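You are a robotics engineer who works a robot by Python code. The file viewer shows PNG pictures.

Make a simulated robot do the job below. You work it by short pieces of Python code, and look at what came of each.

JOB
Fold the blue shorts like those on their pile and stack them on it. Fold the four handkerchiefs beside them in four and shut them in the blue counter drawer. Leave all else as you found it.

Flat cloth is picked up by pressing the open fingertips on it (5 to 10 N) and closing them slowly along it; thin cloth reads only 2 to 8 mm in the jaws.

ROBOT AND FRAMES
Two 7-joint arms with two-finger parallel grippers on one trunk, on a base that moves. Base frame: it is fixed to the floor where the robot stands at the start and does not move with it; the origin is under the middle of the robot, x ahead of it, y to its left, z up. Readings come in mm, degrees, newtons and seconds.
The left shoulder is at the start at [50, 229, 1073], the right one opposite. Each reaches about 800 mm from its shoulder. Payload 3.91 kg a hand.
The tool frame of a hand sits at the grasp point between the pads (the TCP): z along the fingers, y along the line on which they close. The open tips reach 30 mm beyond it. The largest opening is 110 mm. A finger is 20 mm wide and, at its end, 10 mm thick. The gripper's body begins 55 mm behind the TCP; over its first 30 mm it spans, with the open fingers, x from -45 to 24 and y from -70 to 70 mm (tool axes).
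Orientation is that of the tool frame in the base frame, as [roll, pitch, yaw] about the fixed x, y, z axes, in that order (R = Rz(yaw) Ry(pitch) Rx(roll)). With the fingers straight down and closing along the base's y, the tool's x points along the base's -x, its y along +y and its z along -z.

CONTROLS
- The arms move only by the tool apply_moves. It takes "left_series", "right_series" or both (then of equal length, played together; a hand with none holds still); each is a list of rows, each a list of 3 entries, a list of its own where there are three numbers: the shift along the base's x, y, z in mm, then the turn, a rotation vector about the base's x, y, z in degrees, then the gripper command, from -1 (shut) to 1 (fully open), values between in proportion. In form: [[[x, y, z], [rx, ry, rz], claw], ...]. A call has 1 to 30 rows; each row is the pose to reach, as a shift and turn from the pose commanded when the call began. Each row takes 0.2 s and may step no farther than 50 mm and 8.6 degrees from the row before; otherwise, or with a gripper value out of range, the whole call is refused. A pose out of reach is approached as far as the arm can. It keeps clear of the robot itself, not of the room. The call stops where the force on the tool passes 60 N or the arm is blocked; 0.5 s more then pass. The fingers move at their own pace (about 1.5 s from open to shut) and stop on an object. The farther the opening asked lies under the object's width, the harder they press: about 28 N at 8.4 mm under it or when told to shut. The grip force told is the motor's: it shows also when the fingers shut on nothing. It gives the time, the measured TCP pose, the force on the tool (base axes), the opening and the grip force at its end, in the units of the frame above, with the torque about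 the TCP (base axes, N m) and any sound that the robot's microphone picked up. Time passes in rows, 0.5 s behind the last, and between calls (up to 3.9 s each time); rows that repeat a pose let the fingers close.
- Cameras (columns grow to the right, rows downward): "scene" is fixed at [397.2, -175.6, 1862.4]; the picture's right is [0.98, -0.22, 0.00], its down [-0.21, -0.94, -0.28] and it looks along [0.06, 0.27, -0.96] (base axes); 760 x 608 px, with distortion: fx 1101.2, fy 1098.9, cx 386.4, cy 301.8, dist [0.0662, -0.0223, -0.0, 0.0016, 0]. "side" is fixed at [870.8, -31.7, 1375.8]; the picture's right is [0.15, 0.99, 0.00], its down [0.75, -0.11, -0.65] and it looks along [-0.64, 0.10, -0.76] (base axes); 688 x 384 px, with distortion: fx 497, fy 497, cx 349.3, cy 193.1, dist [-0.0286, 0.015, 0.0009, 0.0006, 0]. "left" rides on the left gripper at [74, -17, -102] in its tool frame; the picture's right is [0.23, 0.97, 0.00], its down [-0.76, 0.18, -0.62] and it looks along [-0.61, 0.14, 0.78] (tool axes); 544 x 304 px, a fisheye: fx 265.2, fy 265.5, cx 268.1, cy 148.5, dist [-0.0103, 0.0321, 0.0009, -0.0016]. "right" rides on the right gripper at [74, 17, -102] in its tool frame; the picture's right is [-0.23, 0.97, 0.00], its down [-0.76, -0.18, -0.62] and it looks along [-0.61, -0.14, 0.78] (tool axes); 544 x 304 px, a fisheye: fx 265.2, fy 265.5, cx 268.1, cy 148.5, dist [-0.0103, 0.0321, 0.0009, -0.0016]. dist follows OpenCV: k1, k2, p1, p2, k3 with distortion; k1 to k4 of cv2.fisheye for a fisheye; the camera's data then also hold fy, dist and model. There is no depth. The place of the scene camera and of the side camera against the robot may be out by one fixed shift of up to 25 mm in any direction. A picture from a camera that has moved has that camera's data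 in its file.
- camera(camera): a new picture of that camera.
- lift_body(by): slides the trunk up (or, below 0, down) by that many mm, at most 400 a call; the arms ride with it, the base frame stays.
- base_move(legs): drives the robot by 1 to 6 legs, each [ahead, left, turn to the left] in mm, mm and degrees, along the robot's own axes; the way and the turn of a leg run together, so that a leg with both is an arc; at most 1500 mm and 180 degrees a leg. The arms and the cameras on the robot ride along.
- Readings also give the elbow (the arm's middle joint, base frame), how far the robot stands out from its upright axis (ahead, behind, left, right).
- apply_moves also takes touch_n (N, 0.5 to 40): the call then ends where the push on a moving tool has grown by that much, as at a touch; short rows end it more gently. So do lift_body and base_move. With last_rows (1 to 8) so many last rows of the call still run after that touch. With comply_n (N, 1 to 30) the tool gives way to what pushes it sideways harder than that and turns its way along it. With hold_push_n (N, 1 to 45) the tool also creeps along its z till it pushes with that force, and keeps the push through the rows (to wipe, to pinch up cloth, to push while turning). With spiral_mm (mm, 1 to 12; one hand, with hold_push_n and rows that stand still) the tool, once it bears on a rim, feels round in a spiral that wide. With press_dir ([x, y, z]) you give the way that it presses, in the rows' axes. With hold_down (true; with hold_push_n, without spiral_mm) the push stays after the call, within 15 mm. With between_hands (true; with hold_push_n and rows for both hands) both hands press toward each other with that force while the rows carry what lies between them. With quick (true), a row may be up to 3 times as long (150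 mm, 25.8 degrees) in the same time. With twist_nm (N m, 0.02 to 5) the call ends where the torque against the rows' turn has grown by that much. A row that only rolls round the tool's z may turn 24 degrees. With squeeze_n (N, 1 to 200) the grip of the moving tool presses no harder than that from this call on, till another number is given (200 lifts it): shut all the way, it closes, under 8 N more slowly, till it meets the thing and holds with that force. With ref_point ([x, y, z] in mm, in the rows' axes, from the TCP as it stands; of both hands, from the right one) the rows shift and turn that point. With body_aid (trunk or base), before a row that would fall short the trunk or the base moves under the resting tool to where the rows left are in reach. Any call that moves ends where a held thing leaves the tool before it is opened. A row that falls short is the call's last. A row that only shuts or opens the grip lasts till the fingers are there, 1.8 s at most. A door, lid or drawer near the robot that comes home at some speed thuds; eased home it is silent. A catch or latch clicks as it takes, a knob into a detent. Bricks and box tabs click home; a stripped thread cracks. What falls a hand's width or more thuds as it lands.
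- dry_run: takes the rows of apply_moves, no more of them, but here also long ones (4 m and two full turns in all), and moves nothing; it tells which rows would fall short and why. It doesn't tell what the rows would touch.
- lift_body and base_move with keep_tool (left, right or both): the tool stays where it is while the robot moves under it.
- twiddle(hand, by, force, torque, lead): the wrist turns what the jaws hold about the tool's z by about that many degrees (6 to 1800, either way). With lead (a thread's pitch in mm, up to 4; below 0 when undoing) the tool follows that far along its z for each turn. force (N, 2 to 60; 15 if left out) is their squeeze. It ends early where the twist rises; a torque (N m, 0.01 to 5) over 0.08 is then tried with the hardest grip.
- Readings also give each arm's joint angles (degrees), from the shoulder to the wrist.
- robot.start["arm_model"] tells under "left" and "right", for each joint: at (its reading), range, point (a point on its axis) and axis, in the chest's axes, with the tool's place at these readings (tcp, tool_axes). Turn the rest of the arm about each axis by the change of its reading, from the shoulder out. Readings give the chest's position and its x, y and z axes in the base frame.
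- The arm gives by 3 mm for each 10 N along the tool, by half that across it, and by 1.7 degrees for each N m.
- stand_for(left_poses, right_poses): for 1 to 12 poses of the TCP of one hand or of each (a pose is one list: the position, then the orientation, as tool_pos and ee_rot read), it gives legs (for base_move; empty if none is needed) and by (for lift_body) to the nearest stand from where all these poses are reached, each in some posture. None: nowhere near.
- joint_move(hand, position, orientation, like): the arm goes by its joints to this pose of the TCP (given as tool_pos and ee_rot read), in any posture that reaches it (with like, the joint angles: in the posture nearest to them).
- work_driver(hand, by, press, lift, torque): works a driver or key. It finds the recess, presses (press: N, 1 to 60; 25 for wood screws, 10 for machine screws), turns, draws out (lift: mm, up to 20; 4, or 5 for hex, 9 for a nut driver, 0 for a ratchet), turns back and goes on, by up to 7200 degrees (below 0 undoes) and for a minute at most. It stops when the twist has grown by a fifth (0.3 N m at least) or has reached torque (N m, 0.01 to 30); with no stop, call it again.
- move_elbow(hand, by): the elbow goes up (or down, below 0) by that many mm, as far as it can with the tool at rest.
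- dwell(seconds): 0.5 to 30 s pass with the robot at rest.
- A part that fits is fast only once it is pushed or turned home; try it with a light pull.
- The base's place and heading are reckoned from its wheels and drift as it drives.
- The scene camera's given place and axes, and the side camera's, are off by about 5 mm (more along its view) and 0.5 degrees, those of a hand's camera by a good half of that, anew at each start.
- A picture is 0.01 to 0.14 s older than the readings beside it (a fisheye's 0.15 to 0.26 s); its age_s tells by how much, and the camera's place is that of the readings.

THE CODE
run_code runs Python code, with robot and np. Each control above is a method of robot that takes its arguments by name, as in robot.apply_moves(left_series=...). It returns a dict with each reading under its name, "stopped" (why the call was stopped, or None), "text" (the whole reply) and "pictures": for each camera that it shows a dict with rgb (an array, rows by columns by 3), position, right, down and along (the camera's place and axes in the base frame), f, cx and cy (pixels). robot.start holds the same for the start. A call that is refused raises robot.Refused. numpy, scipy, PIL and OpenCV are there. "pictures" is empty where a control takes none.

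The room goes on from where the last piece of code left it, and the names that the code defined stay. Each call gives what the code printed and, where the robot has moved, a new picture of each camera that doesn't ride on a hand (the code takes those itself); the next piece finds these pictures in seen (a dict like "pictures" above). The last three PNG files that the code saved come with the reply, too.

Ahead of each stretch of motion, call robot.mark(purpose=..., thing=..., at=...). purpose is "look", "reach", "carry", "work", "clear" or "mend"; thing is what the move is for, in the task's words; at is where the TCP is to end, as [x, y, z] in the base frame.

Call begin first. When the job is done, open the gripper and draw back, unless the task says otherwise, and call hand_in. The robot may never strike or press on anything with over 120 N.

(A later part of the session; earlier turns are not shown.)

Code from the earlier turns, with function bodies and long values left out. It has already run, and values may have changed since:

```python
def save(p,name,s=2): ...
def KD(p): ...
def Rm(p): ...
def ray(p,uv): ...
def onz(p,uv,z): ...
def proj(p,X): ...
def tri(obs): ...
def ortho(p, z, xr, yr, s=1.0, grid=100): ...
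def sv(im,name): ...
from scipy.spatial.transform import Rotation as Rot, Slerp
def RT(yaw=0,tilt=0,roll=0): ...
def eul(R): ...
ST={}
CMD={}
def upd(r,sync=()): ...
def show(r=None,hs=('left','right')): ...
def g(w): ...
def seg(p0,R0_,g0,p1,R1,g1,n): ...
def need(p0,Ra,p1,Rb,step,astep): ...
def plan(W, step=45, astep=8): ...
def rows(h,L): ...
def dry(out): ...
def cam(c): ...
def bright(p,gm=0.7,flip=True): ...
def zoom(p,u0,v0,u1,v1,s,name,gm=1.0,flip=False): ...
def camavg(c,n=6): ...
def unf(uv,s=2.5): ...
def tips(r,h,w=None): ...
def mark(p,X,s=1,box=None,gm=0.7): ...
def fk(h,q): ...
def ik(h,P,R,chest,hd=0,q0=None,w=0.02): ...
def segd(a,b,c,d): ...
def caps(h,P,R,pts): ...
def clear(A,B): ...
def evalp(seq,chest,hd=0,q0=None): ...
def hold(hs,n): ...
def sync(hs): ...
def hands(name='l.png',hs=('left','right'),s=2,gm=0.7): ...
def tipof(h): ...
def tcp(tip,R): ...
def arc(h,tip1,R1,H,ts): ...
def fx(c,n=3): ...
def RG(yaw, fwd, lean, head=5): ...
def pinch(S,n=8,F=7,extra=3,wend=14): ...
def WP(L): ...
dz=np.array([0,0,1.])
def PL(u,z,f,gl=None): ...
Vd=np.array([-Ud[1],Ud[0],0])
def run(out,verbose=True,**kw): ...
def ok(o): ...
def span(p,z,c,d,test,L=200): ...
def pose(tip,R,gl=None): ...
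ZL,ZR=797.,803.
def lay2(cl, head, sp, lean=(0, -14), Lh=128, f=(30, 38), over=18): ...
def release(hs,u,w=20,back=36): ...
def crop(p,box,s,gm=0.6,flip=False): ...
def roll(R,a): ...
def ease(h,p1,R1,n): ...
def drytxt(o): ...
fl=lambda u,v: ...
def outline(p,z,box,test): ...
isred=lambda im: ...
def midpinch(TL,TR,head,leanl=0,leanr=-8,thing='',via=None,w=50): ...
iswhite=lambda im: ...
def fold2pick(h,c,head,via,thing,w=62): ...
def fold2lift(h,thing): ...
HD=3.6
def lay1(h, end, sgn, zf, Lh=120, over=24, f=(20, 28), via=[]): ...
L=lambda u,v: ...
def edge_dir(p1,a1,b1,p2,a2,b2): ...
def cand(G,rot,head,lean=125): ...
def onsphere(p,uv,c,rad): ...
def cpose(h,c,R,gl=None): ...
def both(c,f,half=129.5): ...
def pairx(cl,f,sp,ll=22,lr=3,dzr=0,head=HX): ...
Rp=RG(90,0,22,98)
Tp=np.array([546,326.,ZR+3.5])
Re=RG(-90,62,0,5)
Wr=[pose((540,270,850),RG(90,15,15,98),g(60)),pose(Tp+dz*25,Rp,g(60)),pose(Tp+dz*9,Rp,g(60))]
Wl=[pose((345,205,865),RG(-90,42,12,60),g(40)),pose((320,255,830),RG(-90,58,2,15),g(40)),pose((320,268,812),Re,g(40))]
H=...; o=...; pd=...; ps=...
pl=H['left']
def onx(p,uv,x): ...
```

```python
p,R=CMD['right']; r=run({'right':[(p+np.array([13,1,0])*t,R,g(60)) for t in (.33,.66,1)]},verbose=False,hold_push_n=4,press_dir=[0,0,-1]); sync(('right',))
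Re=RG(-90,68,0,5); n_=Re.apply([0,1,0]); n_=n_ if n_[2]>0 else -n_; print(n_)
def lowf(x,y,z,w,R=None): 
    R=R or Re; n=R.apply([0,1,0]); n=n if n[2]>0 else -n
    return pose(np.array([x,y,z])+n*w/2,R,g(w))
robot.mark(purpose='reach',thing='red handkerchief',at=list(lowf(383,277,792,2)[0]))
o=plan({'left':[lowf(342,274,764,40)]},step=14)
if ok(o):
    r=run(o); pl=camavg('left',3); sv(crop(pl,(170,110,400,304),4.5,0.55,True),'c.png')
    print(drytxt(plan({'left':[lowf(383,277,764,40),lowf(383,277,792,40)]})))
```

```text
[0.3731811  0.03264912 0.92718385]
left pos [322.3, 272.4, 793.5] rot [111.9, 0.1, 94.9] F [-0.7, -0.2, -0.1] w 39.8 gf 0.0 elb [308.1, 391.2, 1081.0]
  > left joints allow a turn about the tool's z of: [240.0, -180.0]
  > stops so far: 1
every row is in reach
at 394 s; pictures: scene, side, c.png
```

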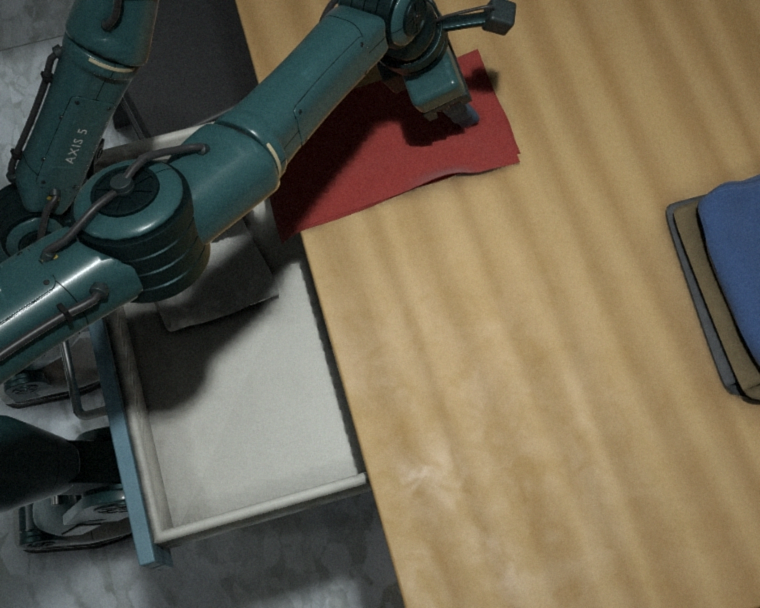

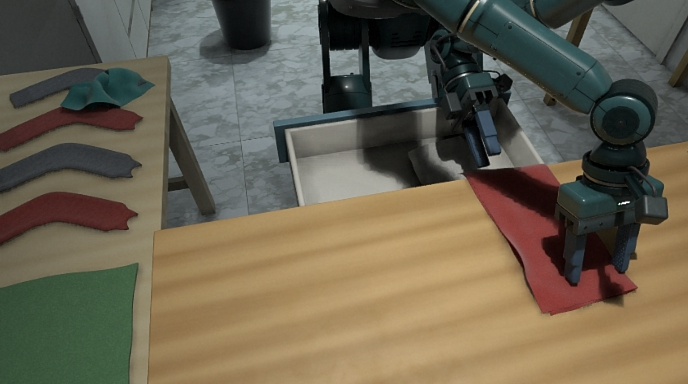

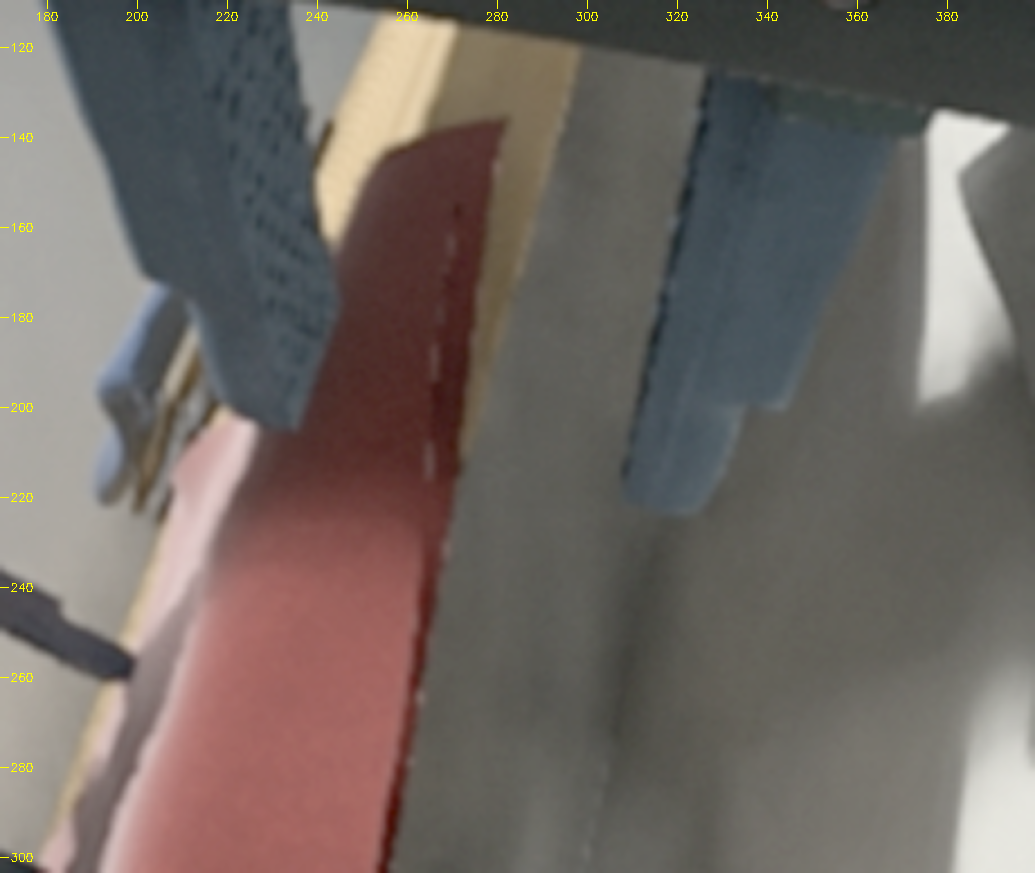

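```python
for x in(360,366,372): print(x,[onx(pl,fl(*uv),x) for uv in[(282,136),(272,212),(256,302)]])
o=plan({'left':[lowf(352,275,763,54),lowf(383,277,763,54),lowf(382,277,778,50),lowf(382,277,791,44)]},step=[5,11,8,7])
if ok(o):
    r=run(o); pl=camavg('left',3); sv(crop(pl,(170,110,400,304),4.5,0.55,True),'c.png'); pd=fx('side',2); sv(crop(pd,(440,100,580,220),6,0.6),'a.png')
```

```text
360 [array([360., 225., 786.]), array([360., 279., 778.]), array([360., 333., 772.])]
366 [array([366., 220., 785.]), array([366., 277., 777.]), array([366., 333., 770.])]
372 [array([372., 216., 784.]), array([372., 275., 775.]), array([372., 333., 769.])]
left pos [362.8, 275.6, 822.4] rot [112.2, -0.1, 94.9] F [-0.5, -0.1, -0.3] w 43.7 gf 0.1 elb [317.0, 431.1, 1106.1]
  > left joints allow a turn about the tool's z of: [240.0, -200.0]
  > stops so far: 1
at 396 s; pictures: scene, side, c.png, a.png
```

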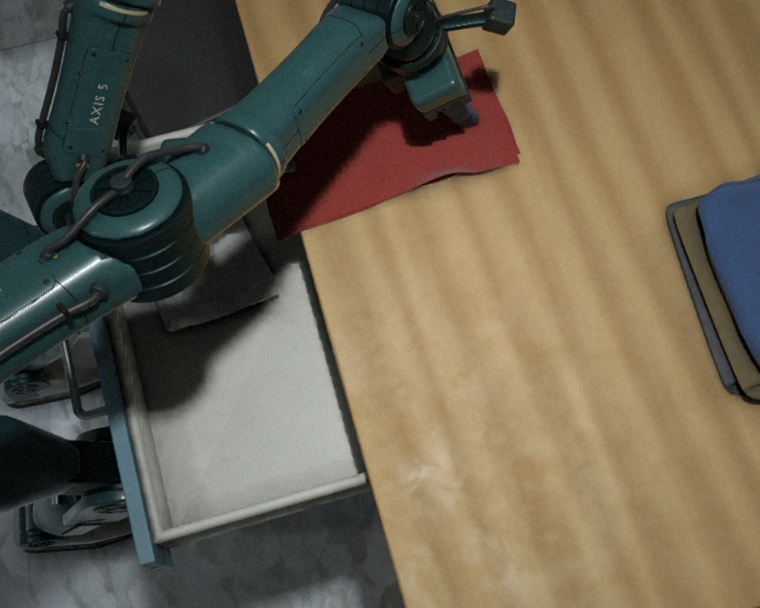

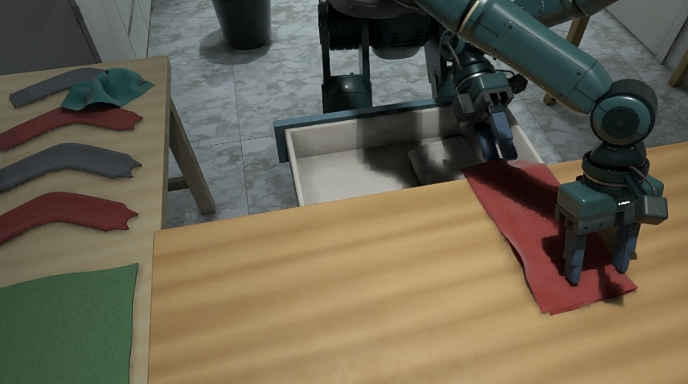

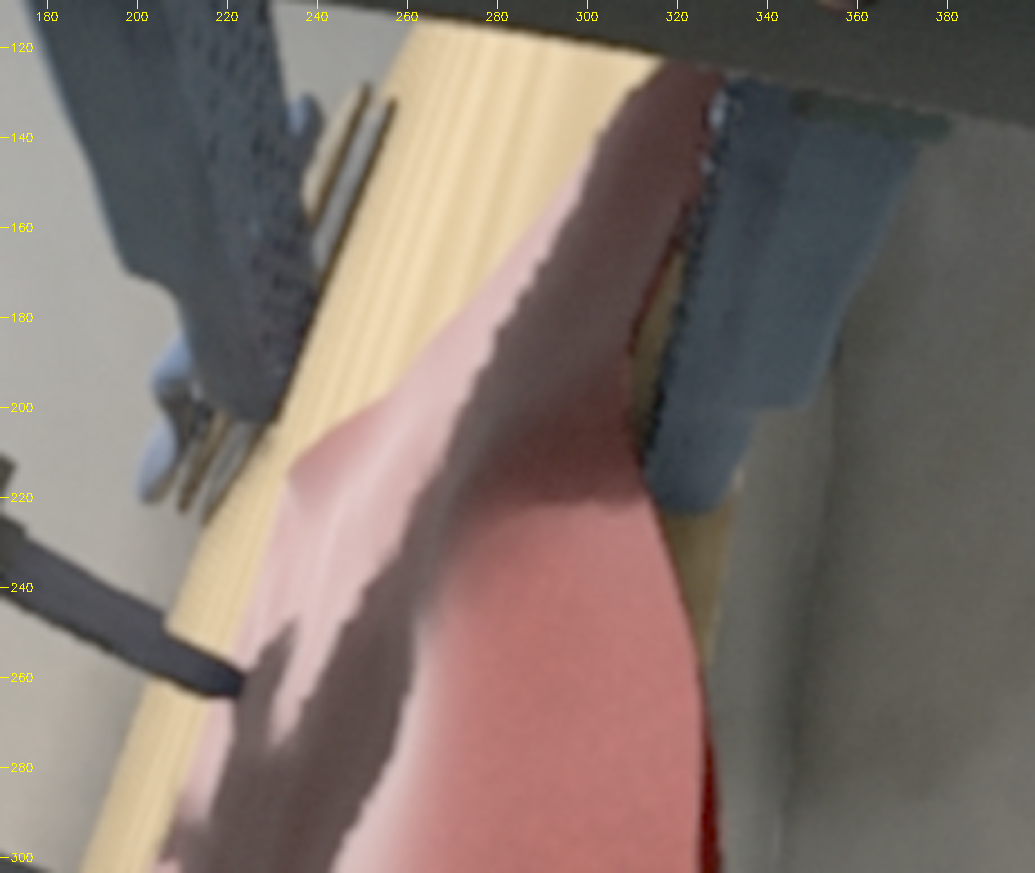

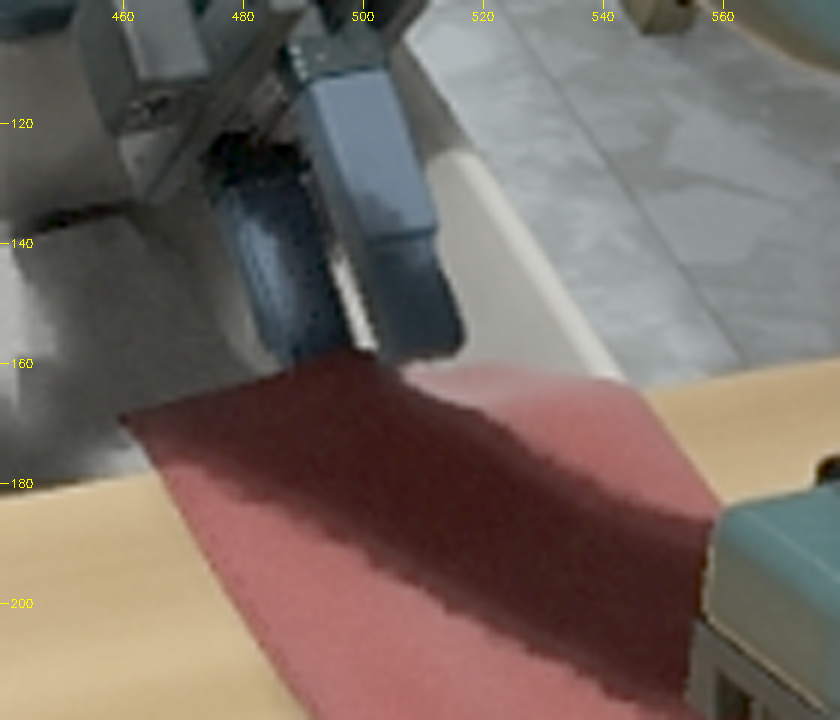

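```python
p,R=CMD['left']; sgn=1 if R.apply([0,1,0])[2]<0 else -1
for zt in(30,20,10,0): 
    q=p+R.apply([0,sgn*22,zt]); print(zt,q.round(0),proj(pd,q[None]).round(1),np.round(fl(*proj(pl,q[None])[0])),np.round(fl(*proj(pl,(p+R.apply([10,sgn*22,zt]))[None])[0])))
for uv in[(309,190),(311,210),(318,228)]: print(uv,tri([(pd,(497,158)),(pl,fl(*uv))]))
print(onz(pd,(497,158),803), onz(pd,(459,169),797))
```

```text
30 [382. 277. 791.] [[501.3 170.9]] [311. 204.] [308. 220.]
20 [373. 276. 795.] [[499.3 165.1]] [313. 195.] [310. 212.]
10 [364. 275. 798.] [[497.4 159.3]] [316. 185.] [313. 202.]
0 [354. 275. 802.] [[495.4 153.6]] [319. 174.] [316. 192.]
(309, 190) (array([363.8, 276.5, 800.9]), [2.3, 2.3])
(311, 210) (array([361.8, 282.6, 797.2]), [6.5, 6.5])
(318, 228) (array([357.8, 288.5, 792.3]), [9.6, 9.6])
[[364.6 273.3 803. ]] [[373.4 209.7 797. ]]
at 396 s; pictures: none, as the robot has not moved
```

```python
robot.mark(purpose='work',thing='red handkerchief',at=list(lowf(385,277,793,3)[0]))
L_=[lowf(383+min(i,2),277,792+min(i,2)*0.5,w) for i,w in enumerate((36,28,20,12))]; pl_=lowf(385,277,793,3); L_+=[(pl_[0],pl_[1],-1.0)]*3
r=run({'left':L_}); pl=camavg('left',2); sv(crop(pl,(170,110,400,304),4,0.55,True),'c.png')
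if r['left_gripper_width']>1.5:
    robot.mark(purpose='clear',thing='red handkerchief',at=[470,20,950])
    t=tipof('right')
    o=plan({'right':[pose(t+dz*30,CMD['right'][1]),pose((520,200,900),RG(90,8,15,98)),pose((480,20,930),RG(90,10,5,98))]},step=[15,40,45])
    if ok(o): r=run(o)
```

```text
left pos [360.2, 275.0, 809.5] rot [111.0, -0.1, 95.1] F [0.8, 1.0, 9.2] w 4.2 gf 8.5 elb [315.1, 425.1, 1091.1]
  > left joints allow a turn about the tool's z of: [230.0, -190.0]
  > stops so far: 1
right pos [477.9, 14.2, 959.4] rot [-169.6, -5.0, 6.9] F [0.3, -0.5, -0.3] w 59.6 gf 0.0 elb [234.0, -207.9, 1187.0]
  > right joints allow a turn about the tool's z of: [150.0, -200.0]
  > stops so far: 1
at 400 s; pictures: scene, side, c.png
```

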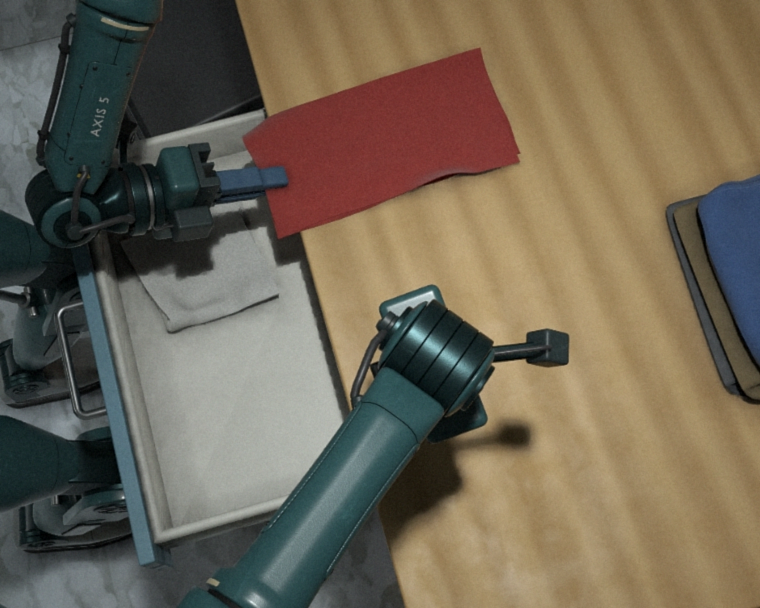

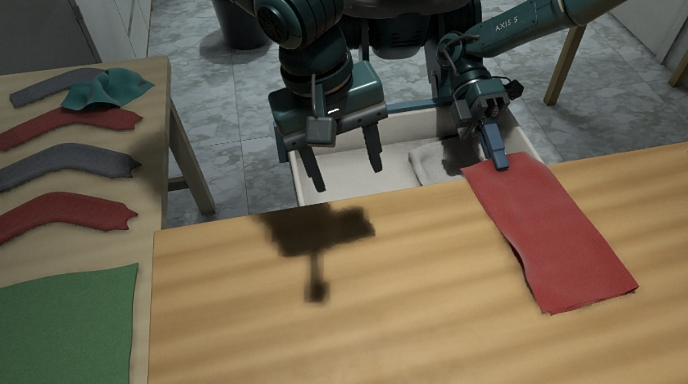

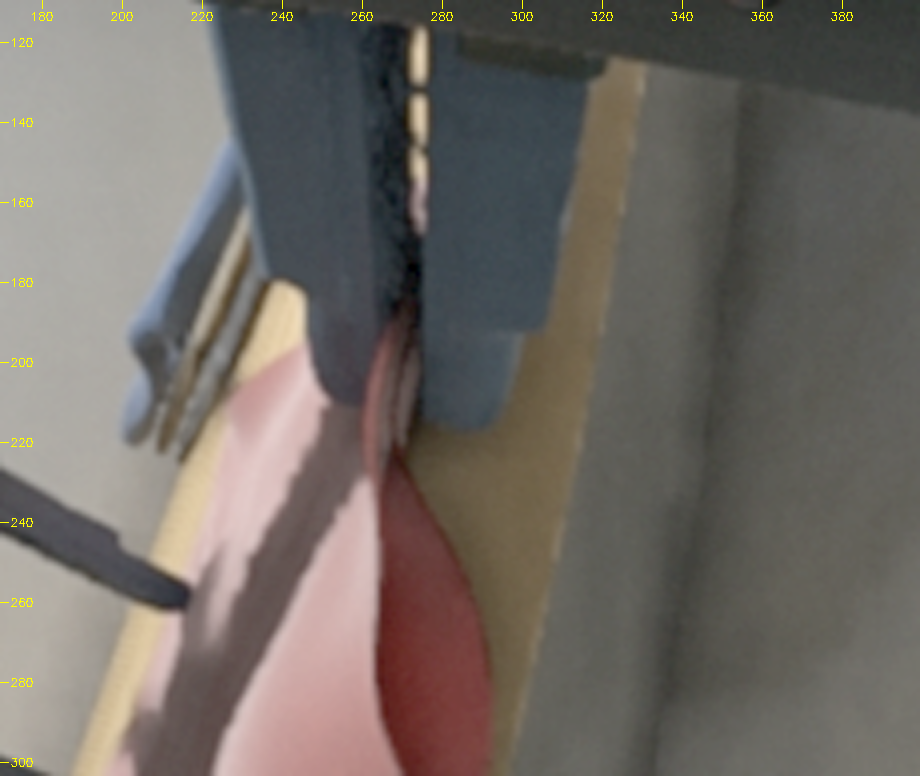

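```python
print(ST['left_gripper_width'],ST['left_grip_force'])
robot.mark(purpose='carry',thing='red handkerchief',at=[302,175,1020])
Wl=[pose((385,277,803),Re),pose((400,279,860),RG(-90,55,0,6)),pose((440,283,970),RG(-90,25,0,8)),pose((450,278,1055),RG(-90,8,0,15)),pose((365,235,1060),RG(-90,-5,0,60)),pose((304,182,1000),RT(HD,0,-12))]
o=plan({'left':Wl},step=[6,16,24,24,26,26],astep=7); print(len(o['left']))
if ok(o):
    r=run(o); robot.dwell(seconds=1.0)
    pd=fx('side',2); ps=fx('scene',2); pl=camavg('left',2); pr=camavg('right',2)
    sv(crop(pd,(340,0,560,220),4,0.6),'a.png'); save(np.vstack([bright(pl,0.6),bright(pr,0.6)]),'c.png',2)
```

```text
4.2 8.3
29
left pos [304.0, 188.5, 1028.1] rot [-167.8, 0.0, -176.6] F [-0.3, -0.1, 0.2] w 2.5 gf 4.2 elb [265.8, 515.9, 1295.1]
  > left joints allow a turn about the tool's z of: [270.0, -110.0]
  > stops so far: 1
at 408 s; pictures: scene, side, a.png, c.png
```

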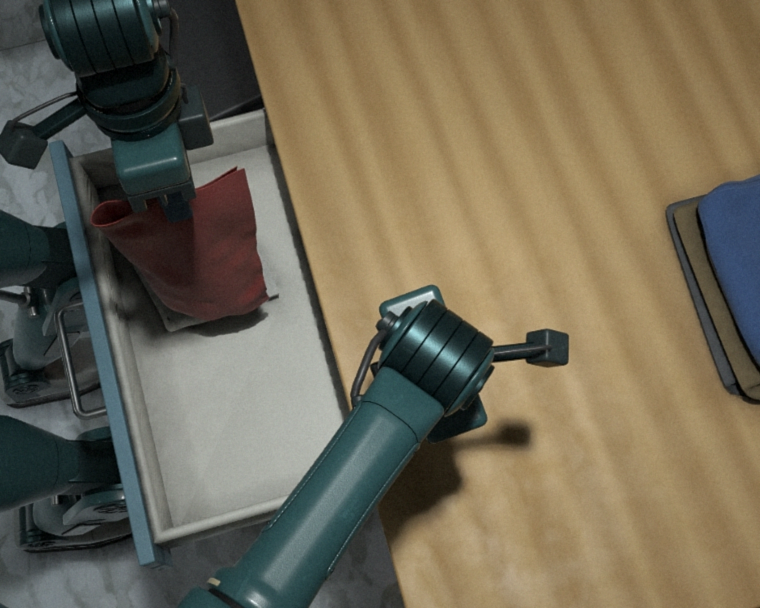

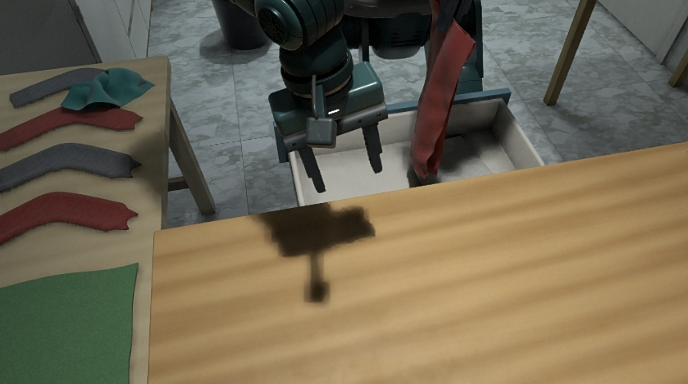

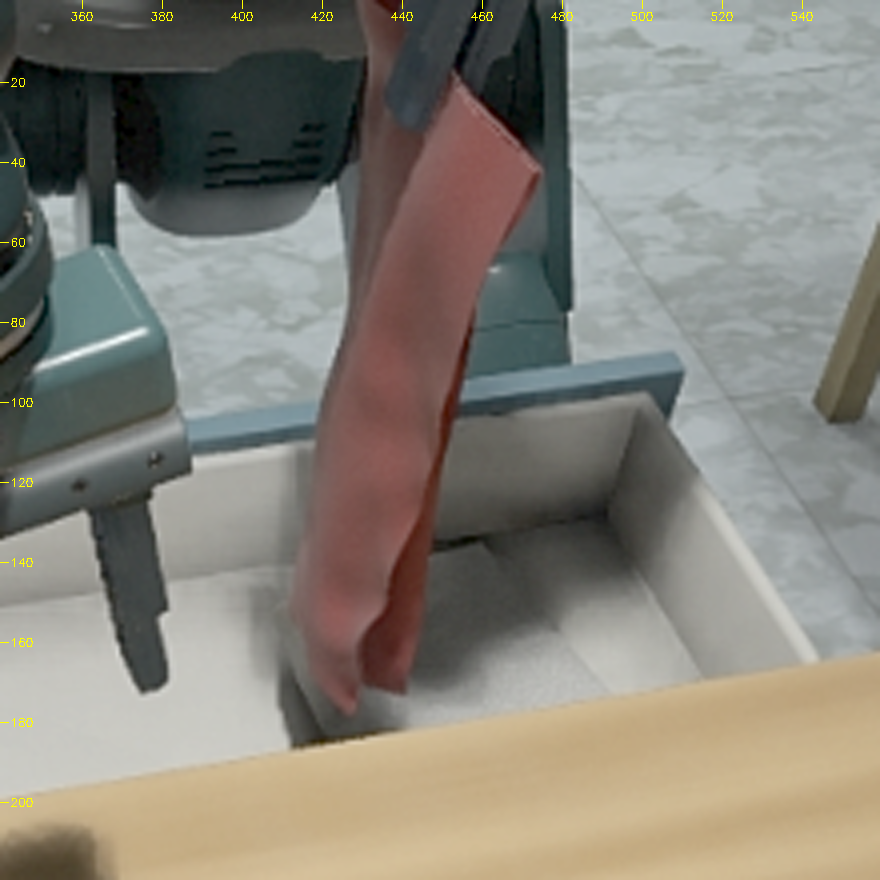

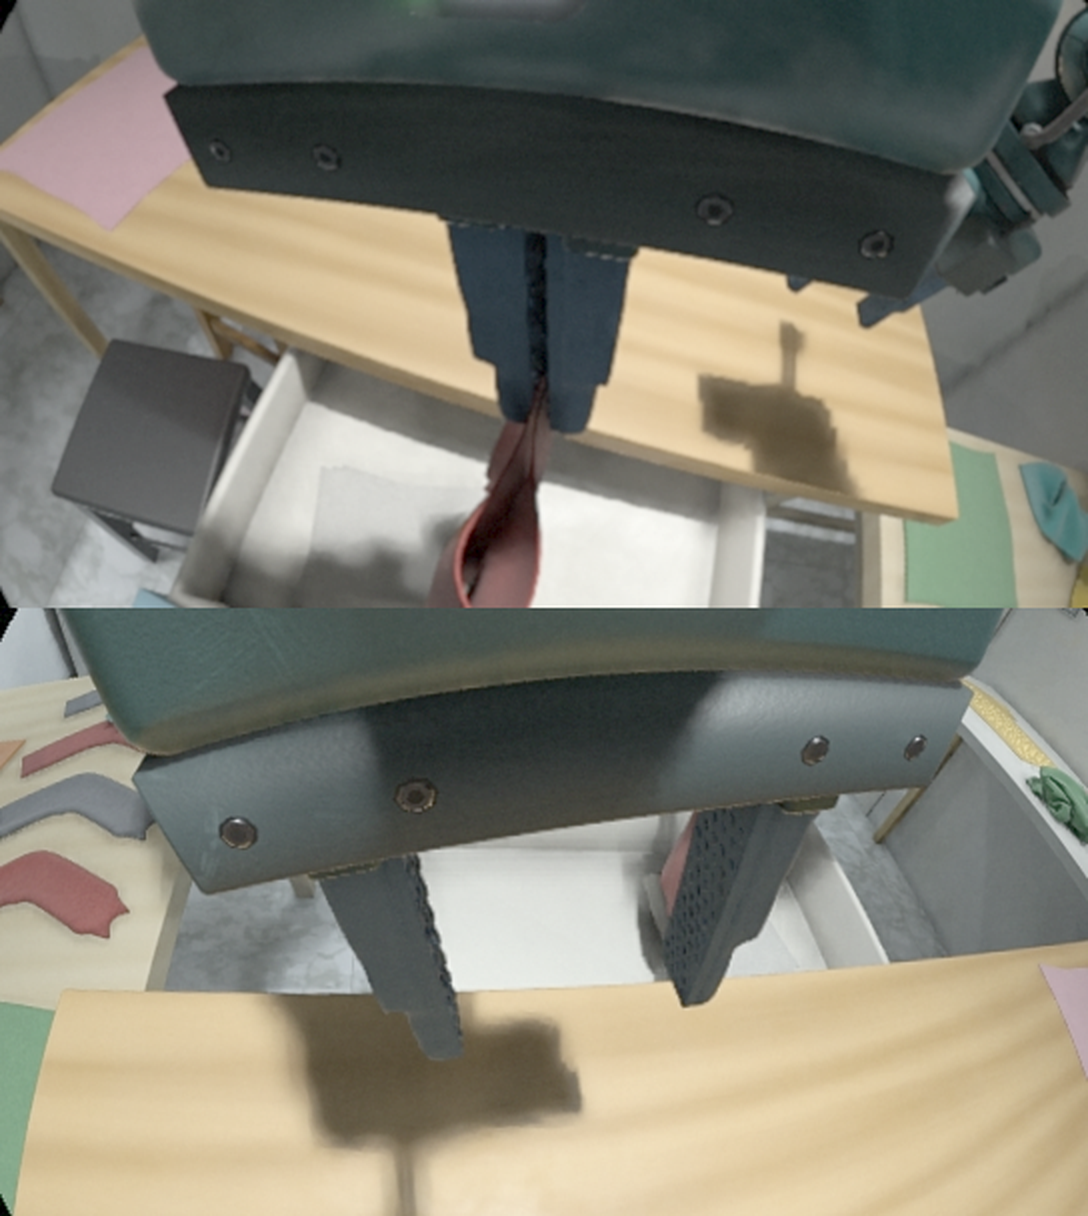

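```python
ZF=686.; e0=np.array([302,150,ZF])
def dpose(e,d,z,f,gl=None): return pose(e-Vd*d+dz*z,RT(HD,0,-f),gl)
robot.mark(purpose='carry',thing='red handkerchief',at=list(dpose(e0,20,14,36)[0]))
Wl=[dpose(e0,-12,272,15),dpose(e0,2,240,19),dpose(e0,28,212,23),dpose(e0,75,165,27),dpose(e0,118,118,30)]
o=plan({'left':Wl},step=[18,11,13,17,17])
if ok(o):
    r=run(o)
    pd=fx('side',2); ps=fx('scene',2); pl=camavg('left',2)
    sv(crop(pd,(260,40,480,220),4,0.6),'a.png'); save(bright(pl,0.6),'c.png',2); sv(ortho(ps,692,(170,420),(-60,380),2.4,50),'b.png')
```

```text
left pos [309.6, 46.8, 829.2] rot [-150.0, 0.0, -176.5] F [-0.6, -0.1, 0.0] w 2.5 gf 3.9 elb [311.1, 393.0, 1159.0]
  > left joints allow a turn about the tool's z of: [280.0, -100.0]
  > stops so far: 1
at 413 s; pictures: scene, side, a.png, c.png, b.png
```

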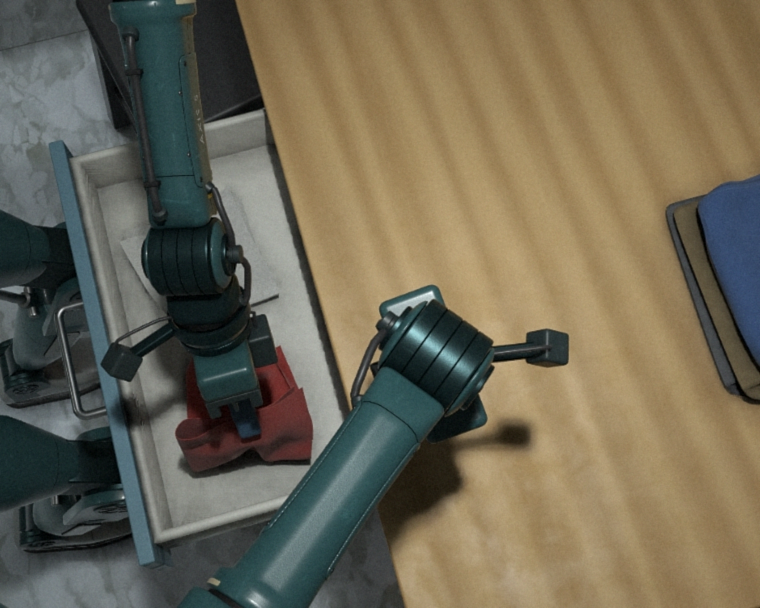

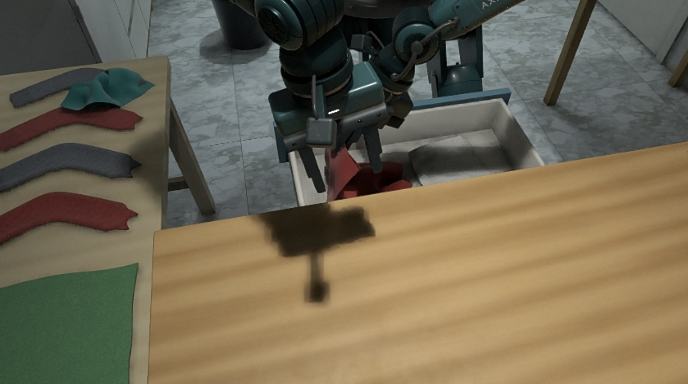

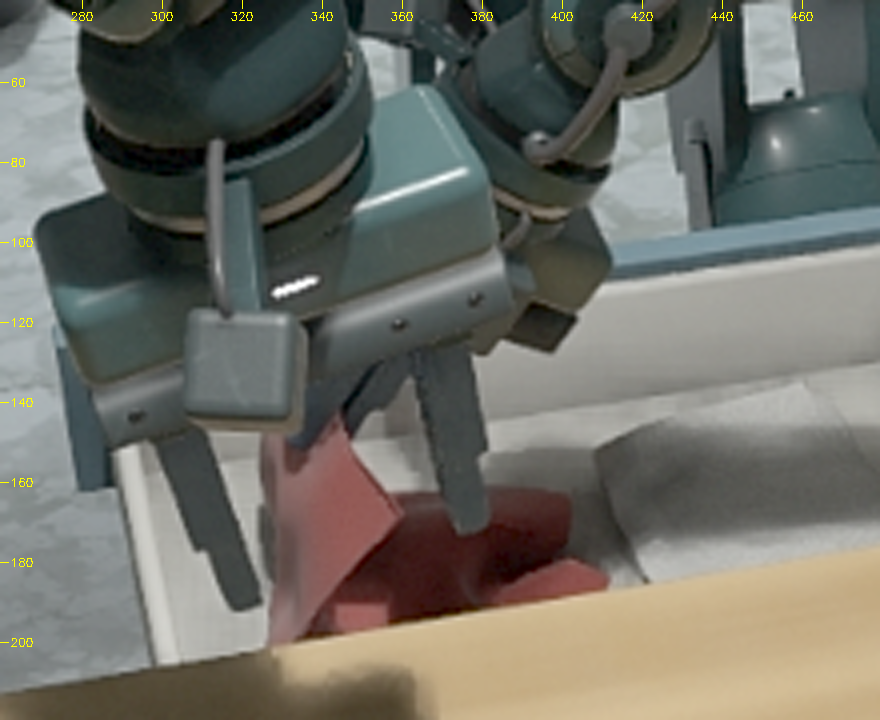

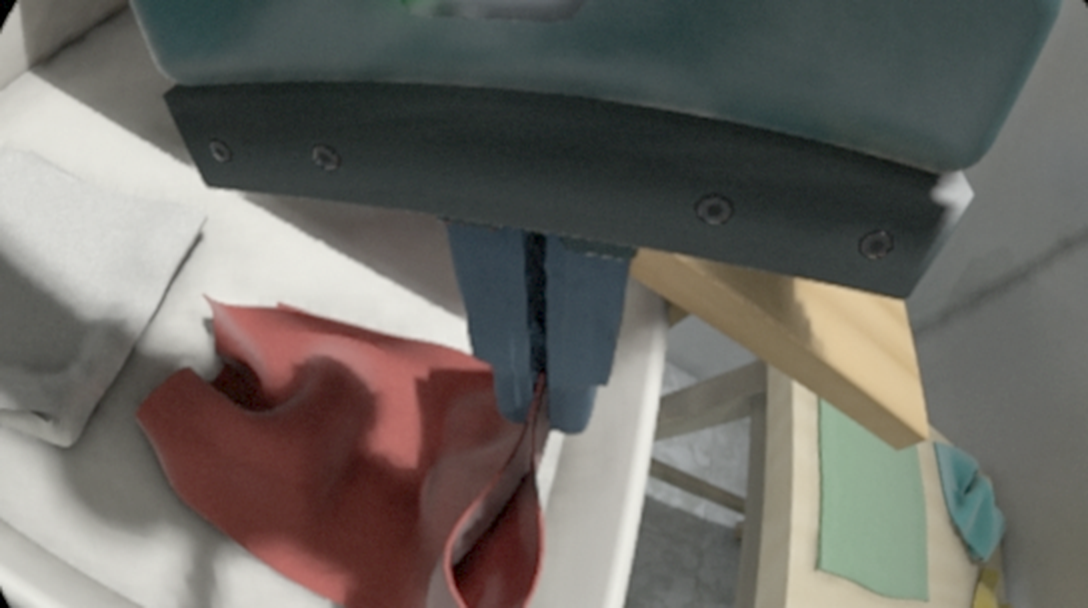

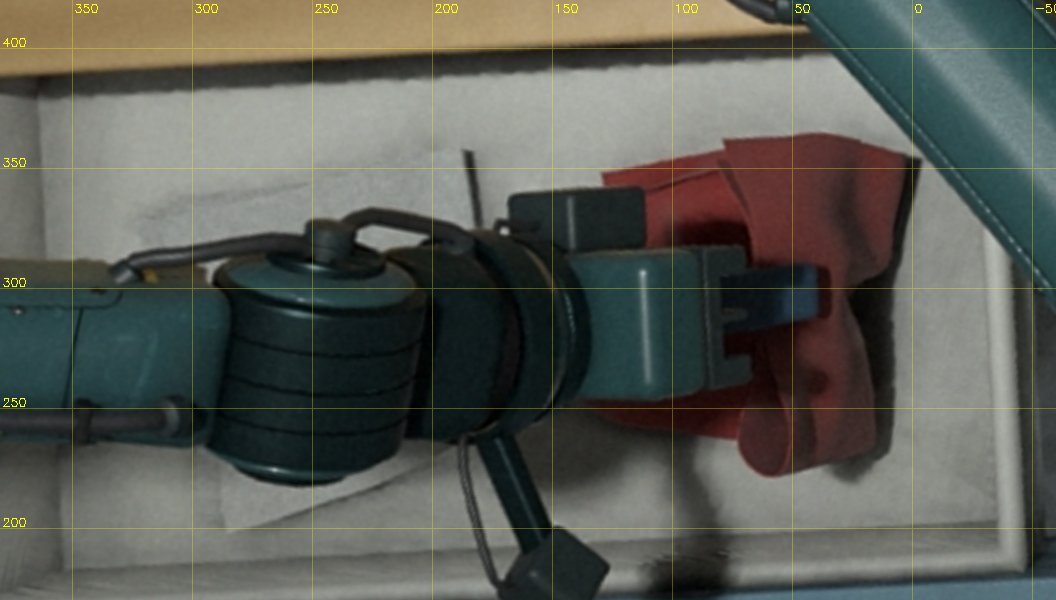

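```python
pl=camavg('left',5); pr=camavg('right',4)
sv(crop(pl,(40,120,300,304),4,0.6,True),'c.png'); sv(crop(pr,(200,90,420,220),4.5,0.6,True),'a.png'); sv(ortho(pl,688,(190,400),(-20,220),3.5,50),'b.png')
```

```text
at 413 s; pictures: c.png, a.png, b.png
```

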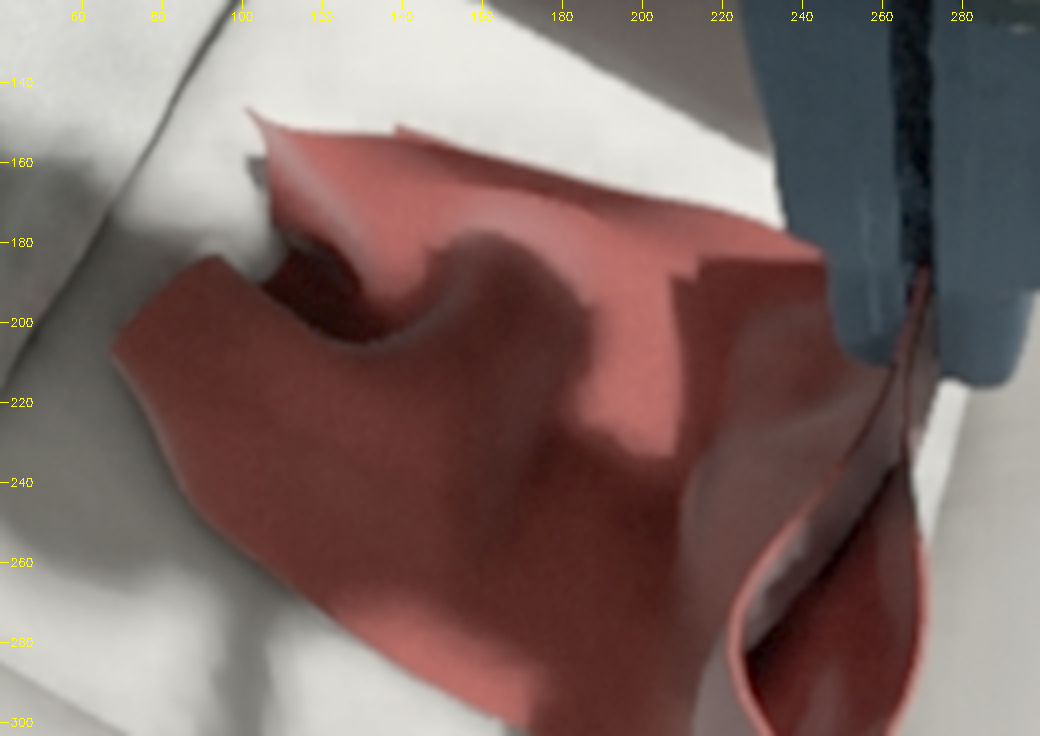

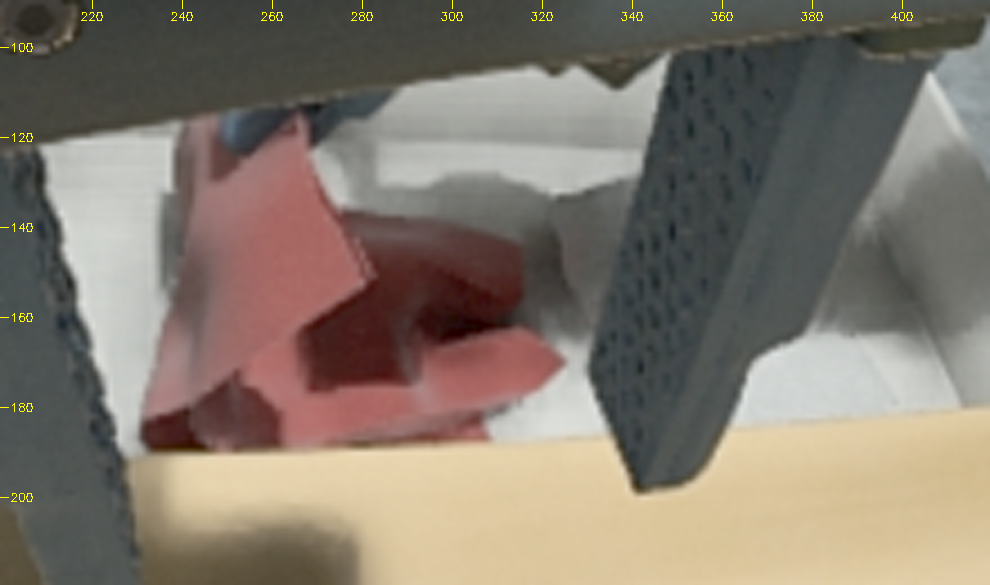

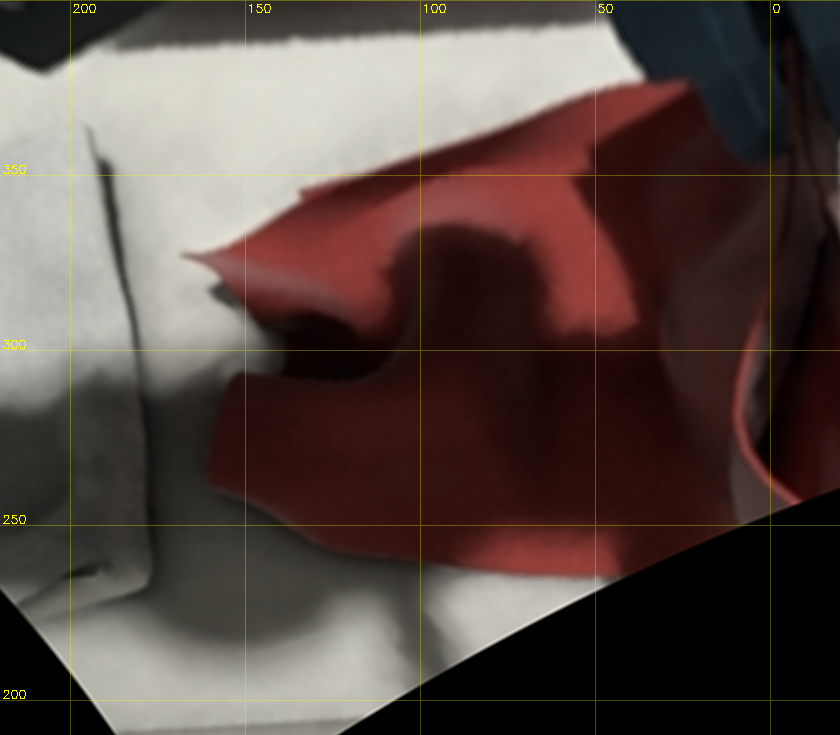

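```python
robot.mark(purpose='mend',thing='red handkerchief',at=list(dpose(e0,-10,275,-25)[0]))
Wl=[dpose(e0,70,185,12),dpose(e0,15,258,-12),dpose(e0,-8,278,-27)]
Wr=[pose((485,-30,940),RG(90,10,5,98)),pose((490,-70,945),RG(90,12,5,98)),pose((490,-80,945),RG(90,12,5,98))]
o=plan({'left':Wl,'right':Wr},step=[22,22,14],astep=6)
rest=[dpose(e0,0,246,-27),dpose(e0,55,234,-22),dpose(e0,105,198,-15),dpose(e0,135,150,-5),dpose(e0,135,118,8)]
print(drytxt(plan({'left':Wl+rest,'right':Wr+[Wr[-1]]*5})))
evalp([{'left':w[:2],'right':Wr[-1][:2]} for w in Wl[2:]+rest],np.array(ST['chest position']),0,{h:np.array(ST[h+'_joint angles']) for h in('left','right')})
if ok(o):
    r=run(o); robot.dwell(seconds=0.6)
    pd=fx('side',2); ps=fx('scene',2); pl=camavg('left',2)
    sv(crop(pd,(320,0,540,220),4,0.6),'a.png'); save(bright(pl,0.6),'c.png',2); sv(crop(ps,(60,150,360,450),3,0.6),'b.png')
```

```text
left hand would fall short: row 13, 14, 15, 16 (row 13: joint 2 at its end (1 is at the shoulder); short by 29.0 mm and 3.0 degrees; another posture of the arm reaches the last pose; with body_aid the robot looks for a place from which the rows are in reach)
l e=   0 q=[ 116  -18 -110   78  122  -97   90] elb=[ 271  342 1253] r e=   0 q=[ 106   54 -109   82  -70   77   17] elb=[ 200 -242 1180]  clear 128
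l e=   0 q=[ 112  -20 -113   76  120  -95   90] elb=[ 273  330 1234] r e=   0 q=[ 106   54 -109   82  -70   77   17] elb=[ 200 -242 1180]  clear 118
l e=  10 q=[  89  -21  -90   69   90 -110   94] elb=[ 290  326 1127] r e=   0 q=[ 106   54 -109   82  -70   77   17] elb=[ 200 -242 1180]  clear 100
l e=  27 q=[  84  -21  -90   69   85 -100   93] elb=[ 289  326 1103] r e=   0 q=[ 106   54 -109   82  -70   77   17] elb=[ 200 -242 1180]  clear 89
l e=  22 q=[ 76 -21 -90  67  76 -90  92] elb=[ 282  326 1063] r e=   0 q=[ 106   54 -109   82  -70   77   17] elb=[ 200 -242 1180]  clear 92
l e=   0 q=[ 71 -17 -91  71  71 -80  92] elb=[ 282  345 1037] r e=   0 q=[ 106   54 -109   82  -70   77   17] elb=[ 200 -242 1180]  clear 106
left pos [303.7, 144.7, 991.2] rot [153.1, 0.0, -176.3] F [-0.2, -0.2, -0.1] w 2.5 gf 4.0 elb [262.9, 336.8, 1264.2]
right pos [488.1, -86.8, 972.8] rot [-167.9, -5.1, 6.8] F [0.1, -0.4, -0.7] w 59.6 gf 0.0 elb [199.1, -243.0, 1178.0]
  > left joints allow a turn about the tool's z of: [260.0, -30.0]
  > right joints allow a turn about the tool's z of: [160.0, -190.0]
  > stops so far: 1
at 417 s; pictures: scene, side, a.png, c.png, b.png
```

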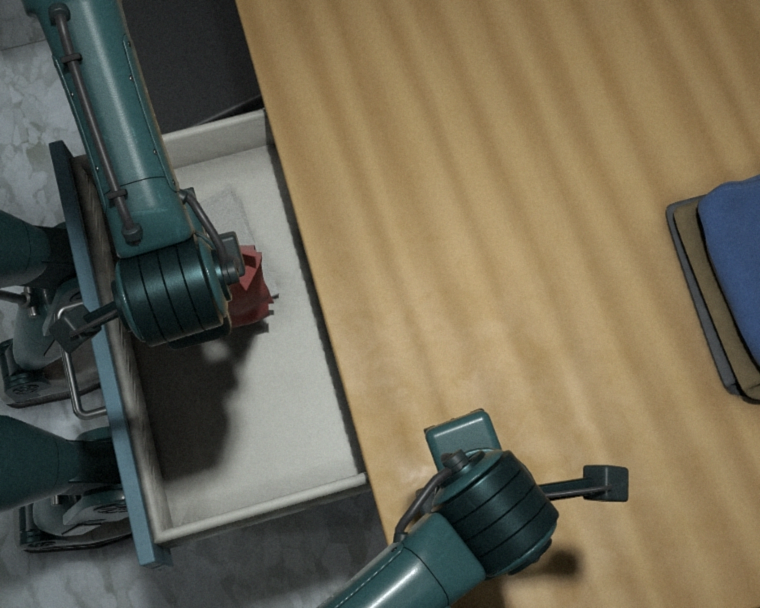

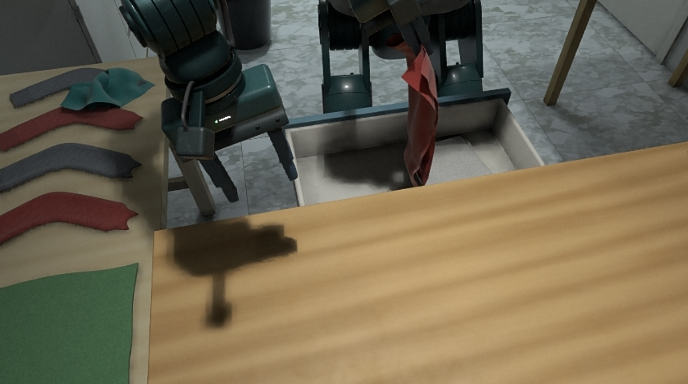

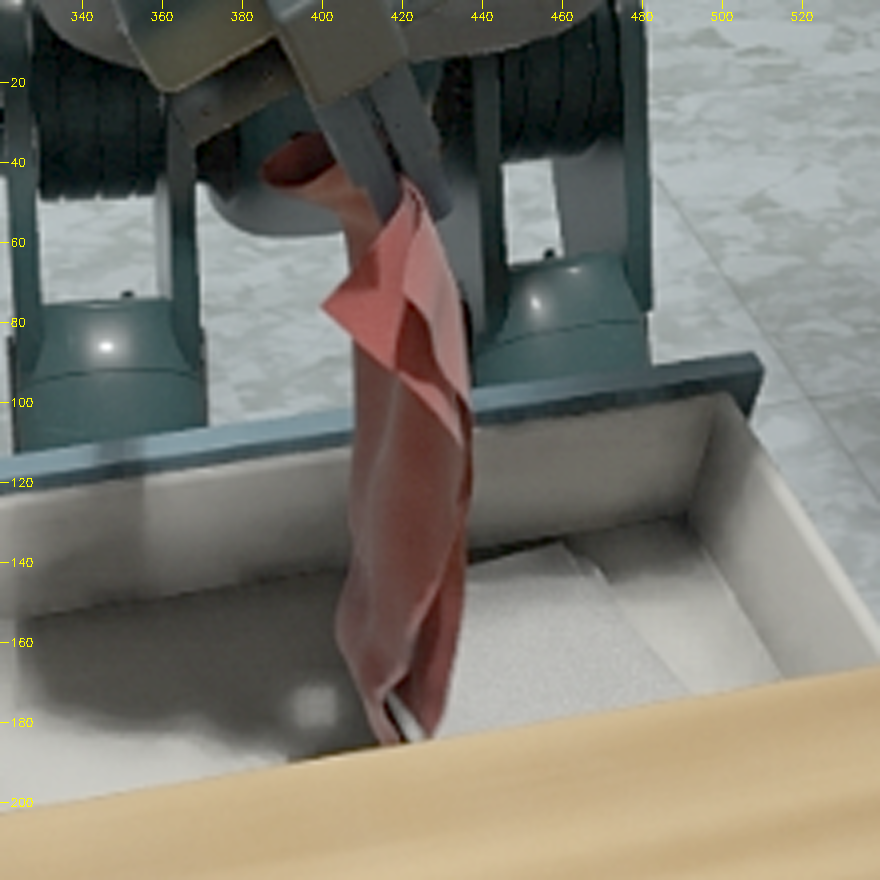

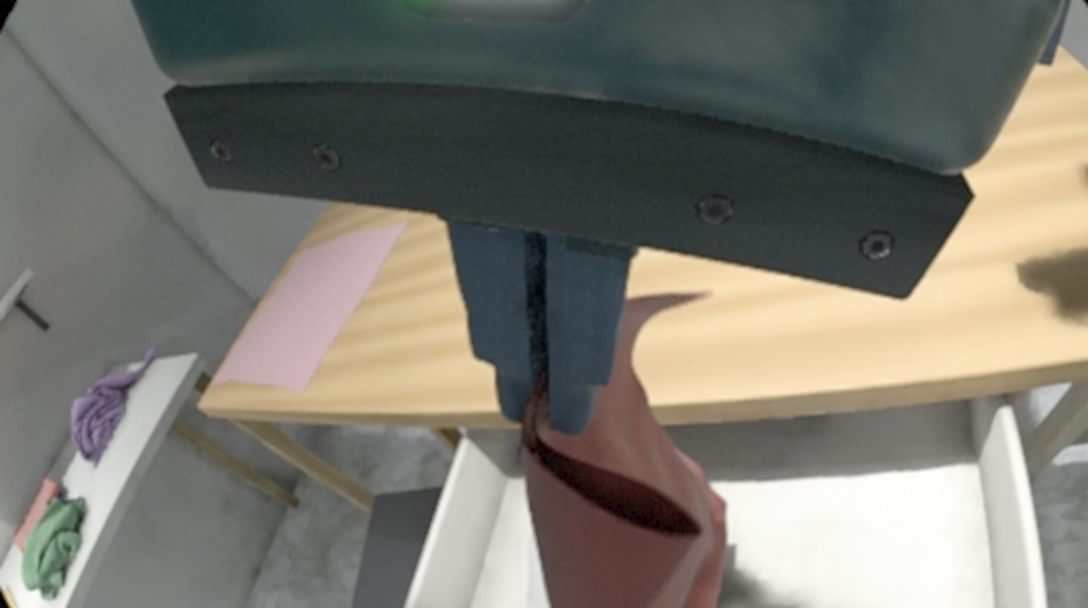

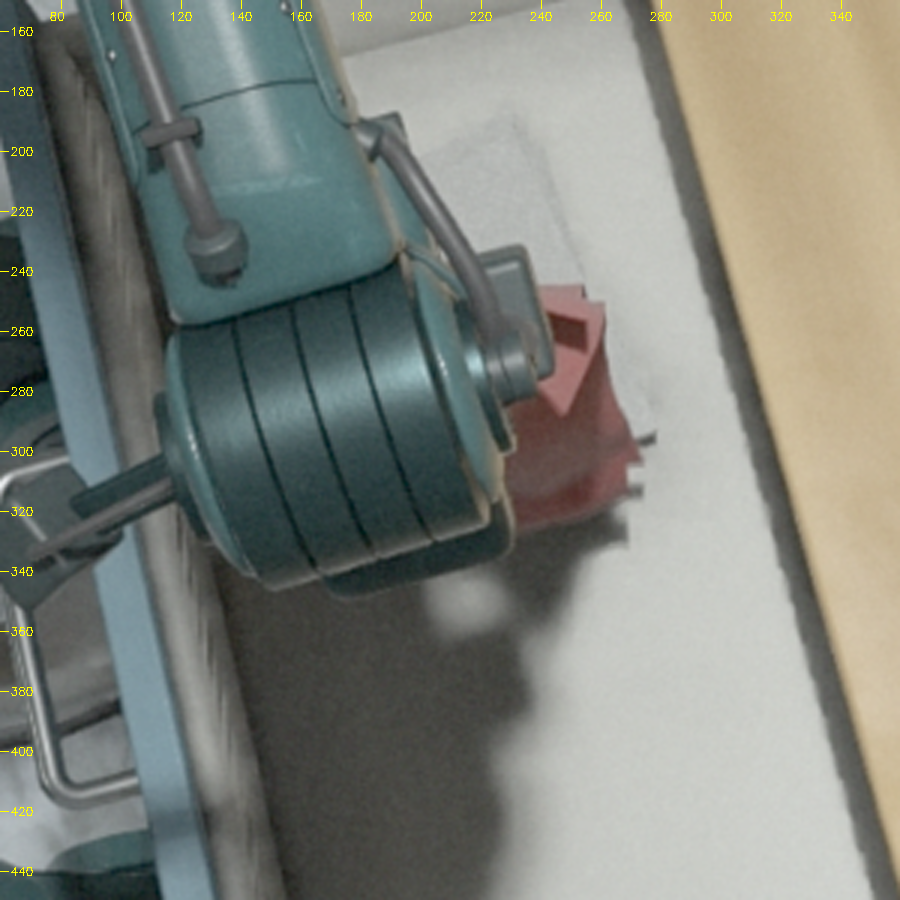

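```python
rest=[dpose(e0,-2,250,-25),dpose(e0,22,240,-18),dpose(e0,62,226,-7),dpose(e0,102,196,2),dpose(e0,128,150,10),dpose(e0,128,118,18)]
o=plan({'left':rest},step=[14,12,14,16,16,16],astep=6)
if ok(o):
    robot.mark(purpose='carry',thing='red handkerchief',at=list(dpose(e0,20,14,36)[0]))
    r=run(o)
    pd=fx('side',2); ps=fx('scene',2); pl=camavg('left',3)
    sv(crop(pd,(260,40,480,220),4,0.6),'a.png'); sv(crop(pl,(20,100,340,304),3.2,0.6,True),'c.png'); sv(ortho(pl,688,(190,400),(-20,220),3.5,50),'b.png')
```

```text
left pos [309.9, 31.7, 832.0] rot [-162.1, 0.2, -176.6] F [-0.1, -0.2, 0.0] w 2.5 gf 4.1 elb [305.0, 362.8, 1138.0]
  > left joints allow a turn about the tool's z of: [270.0, -70.0]
  > stops so far: 1
at 422 s; pictures: scene, side, a.png, c.png, b.png
```

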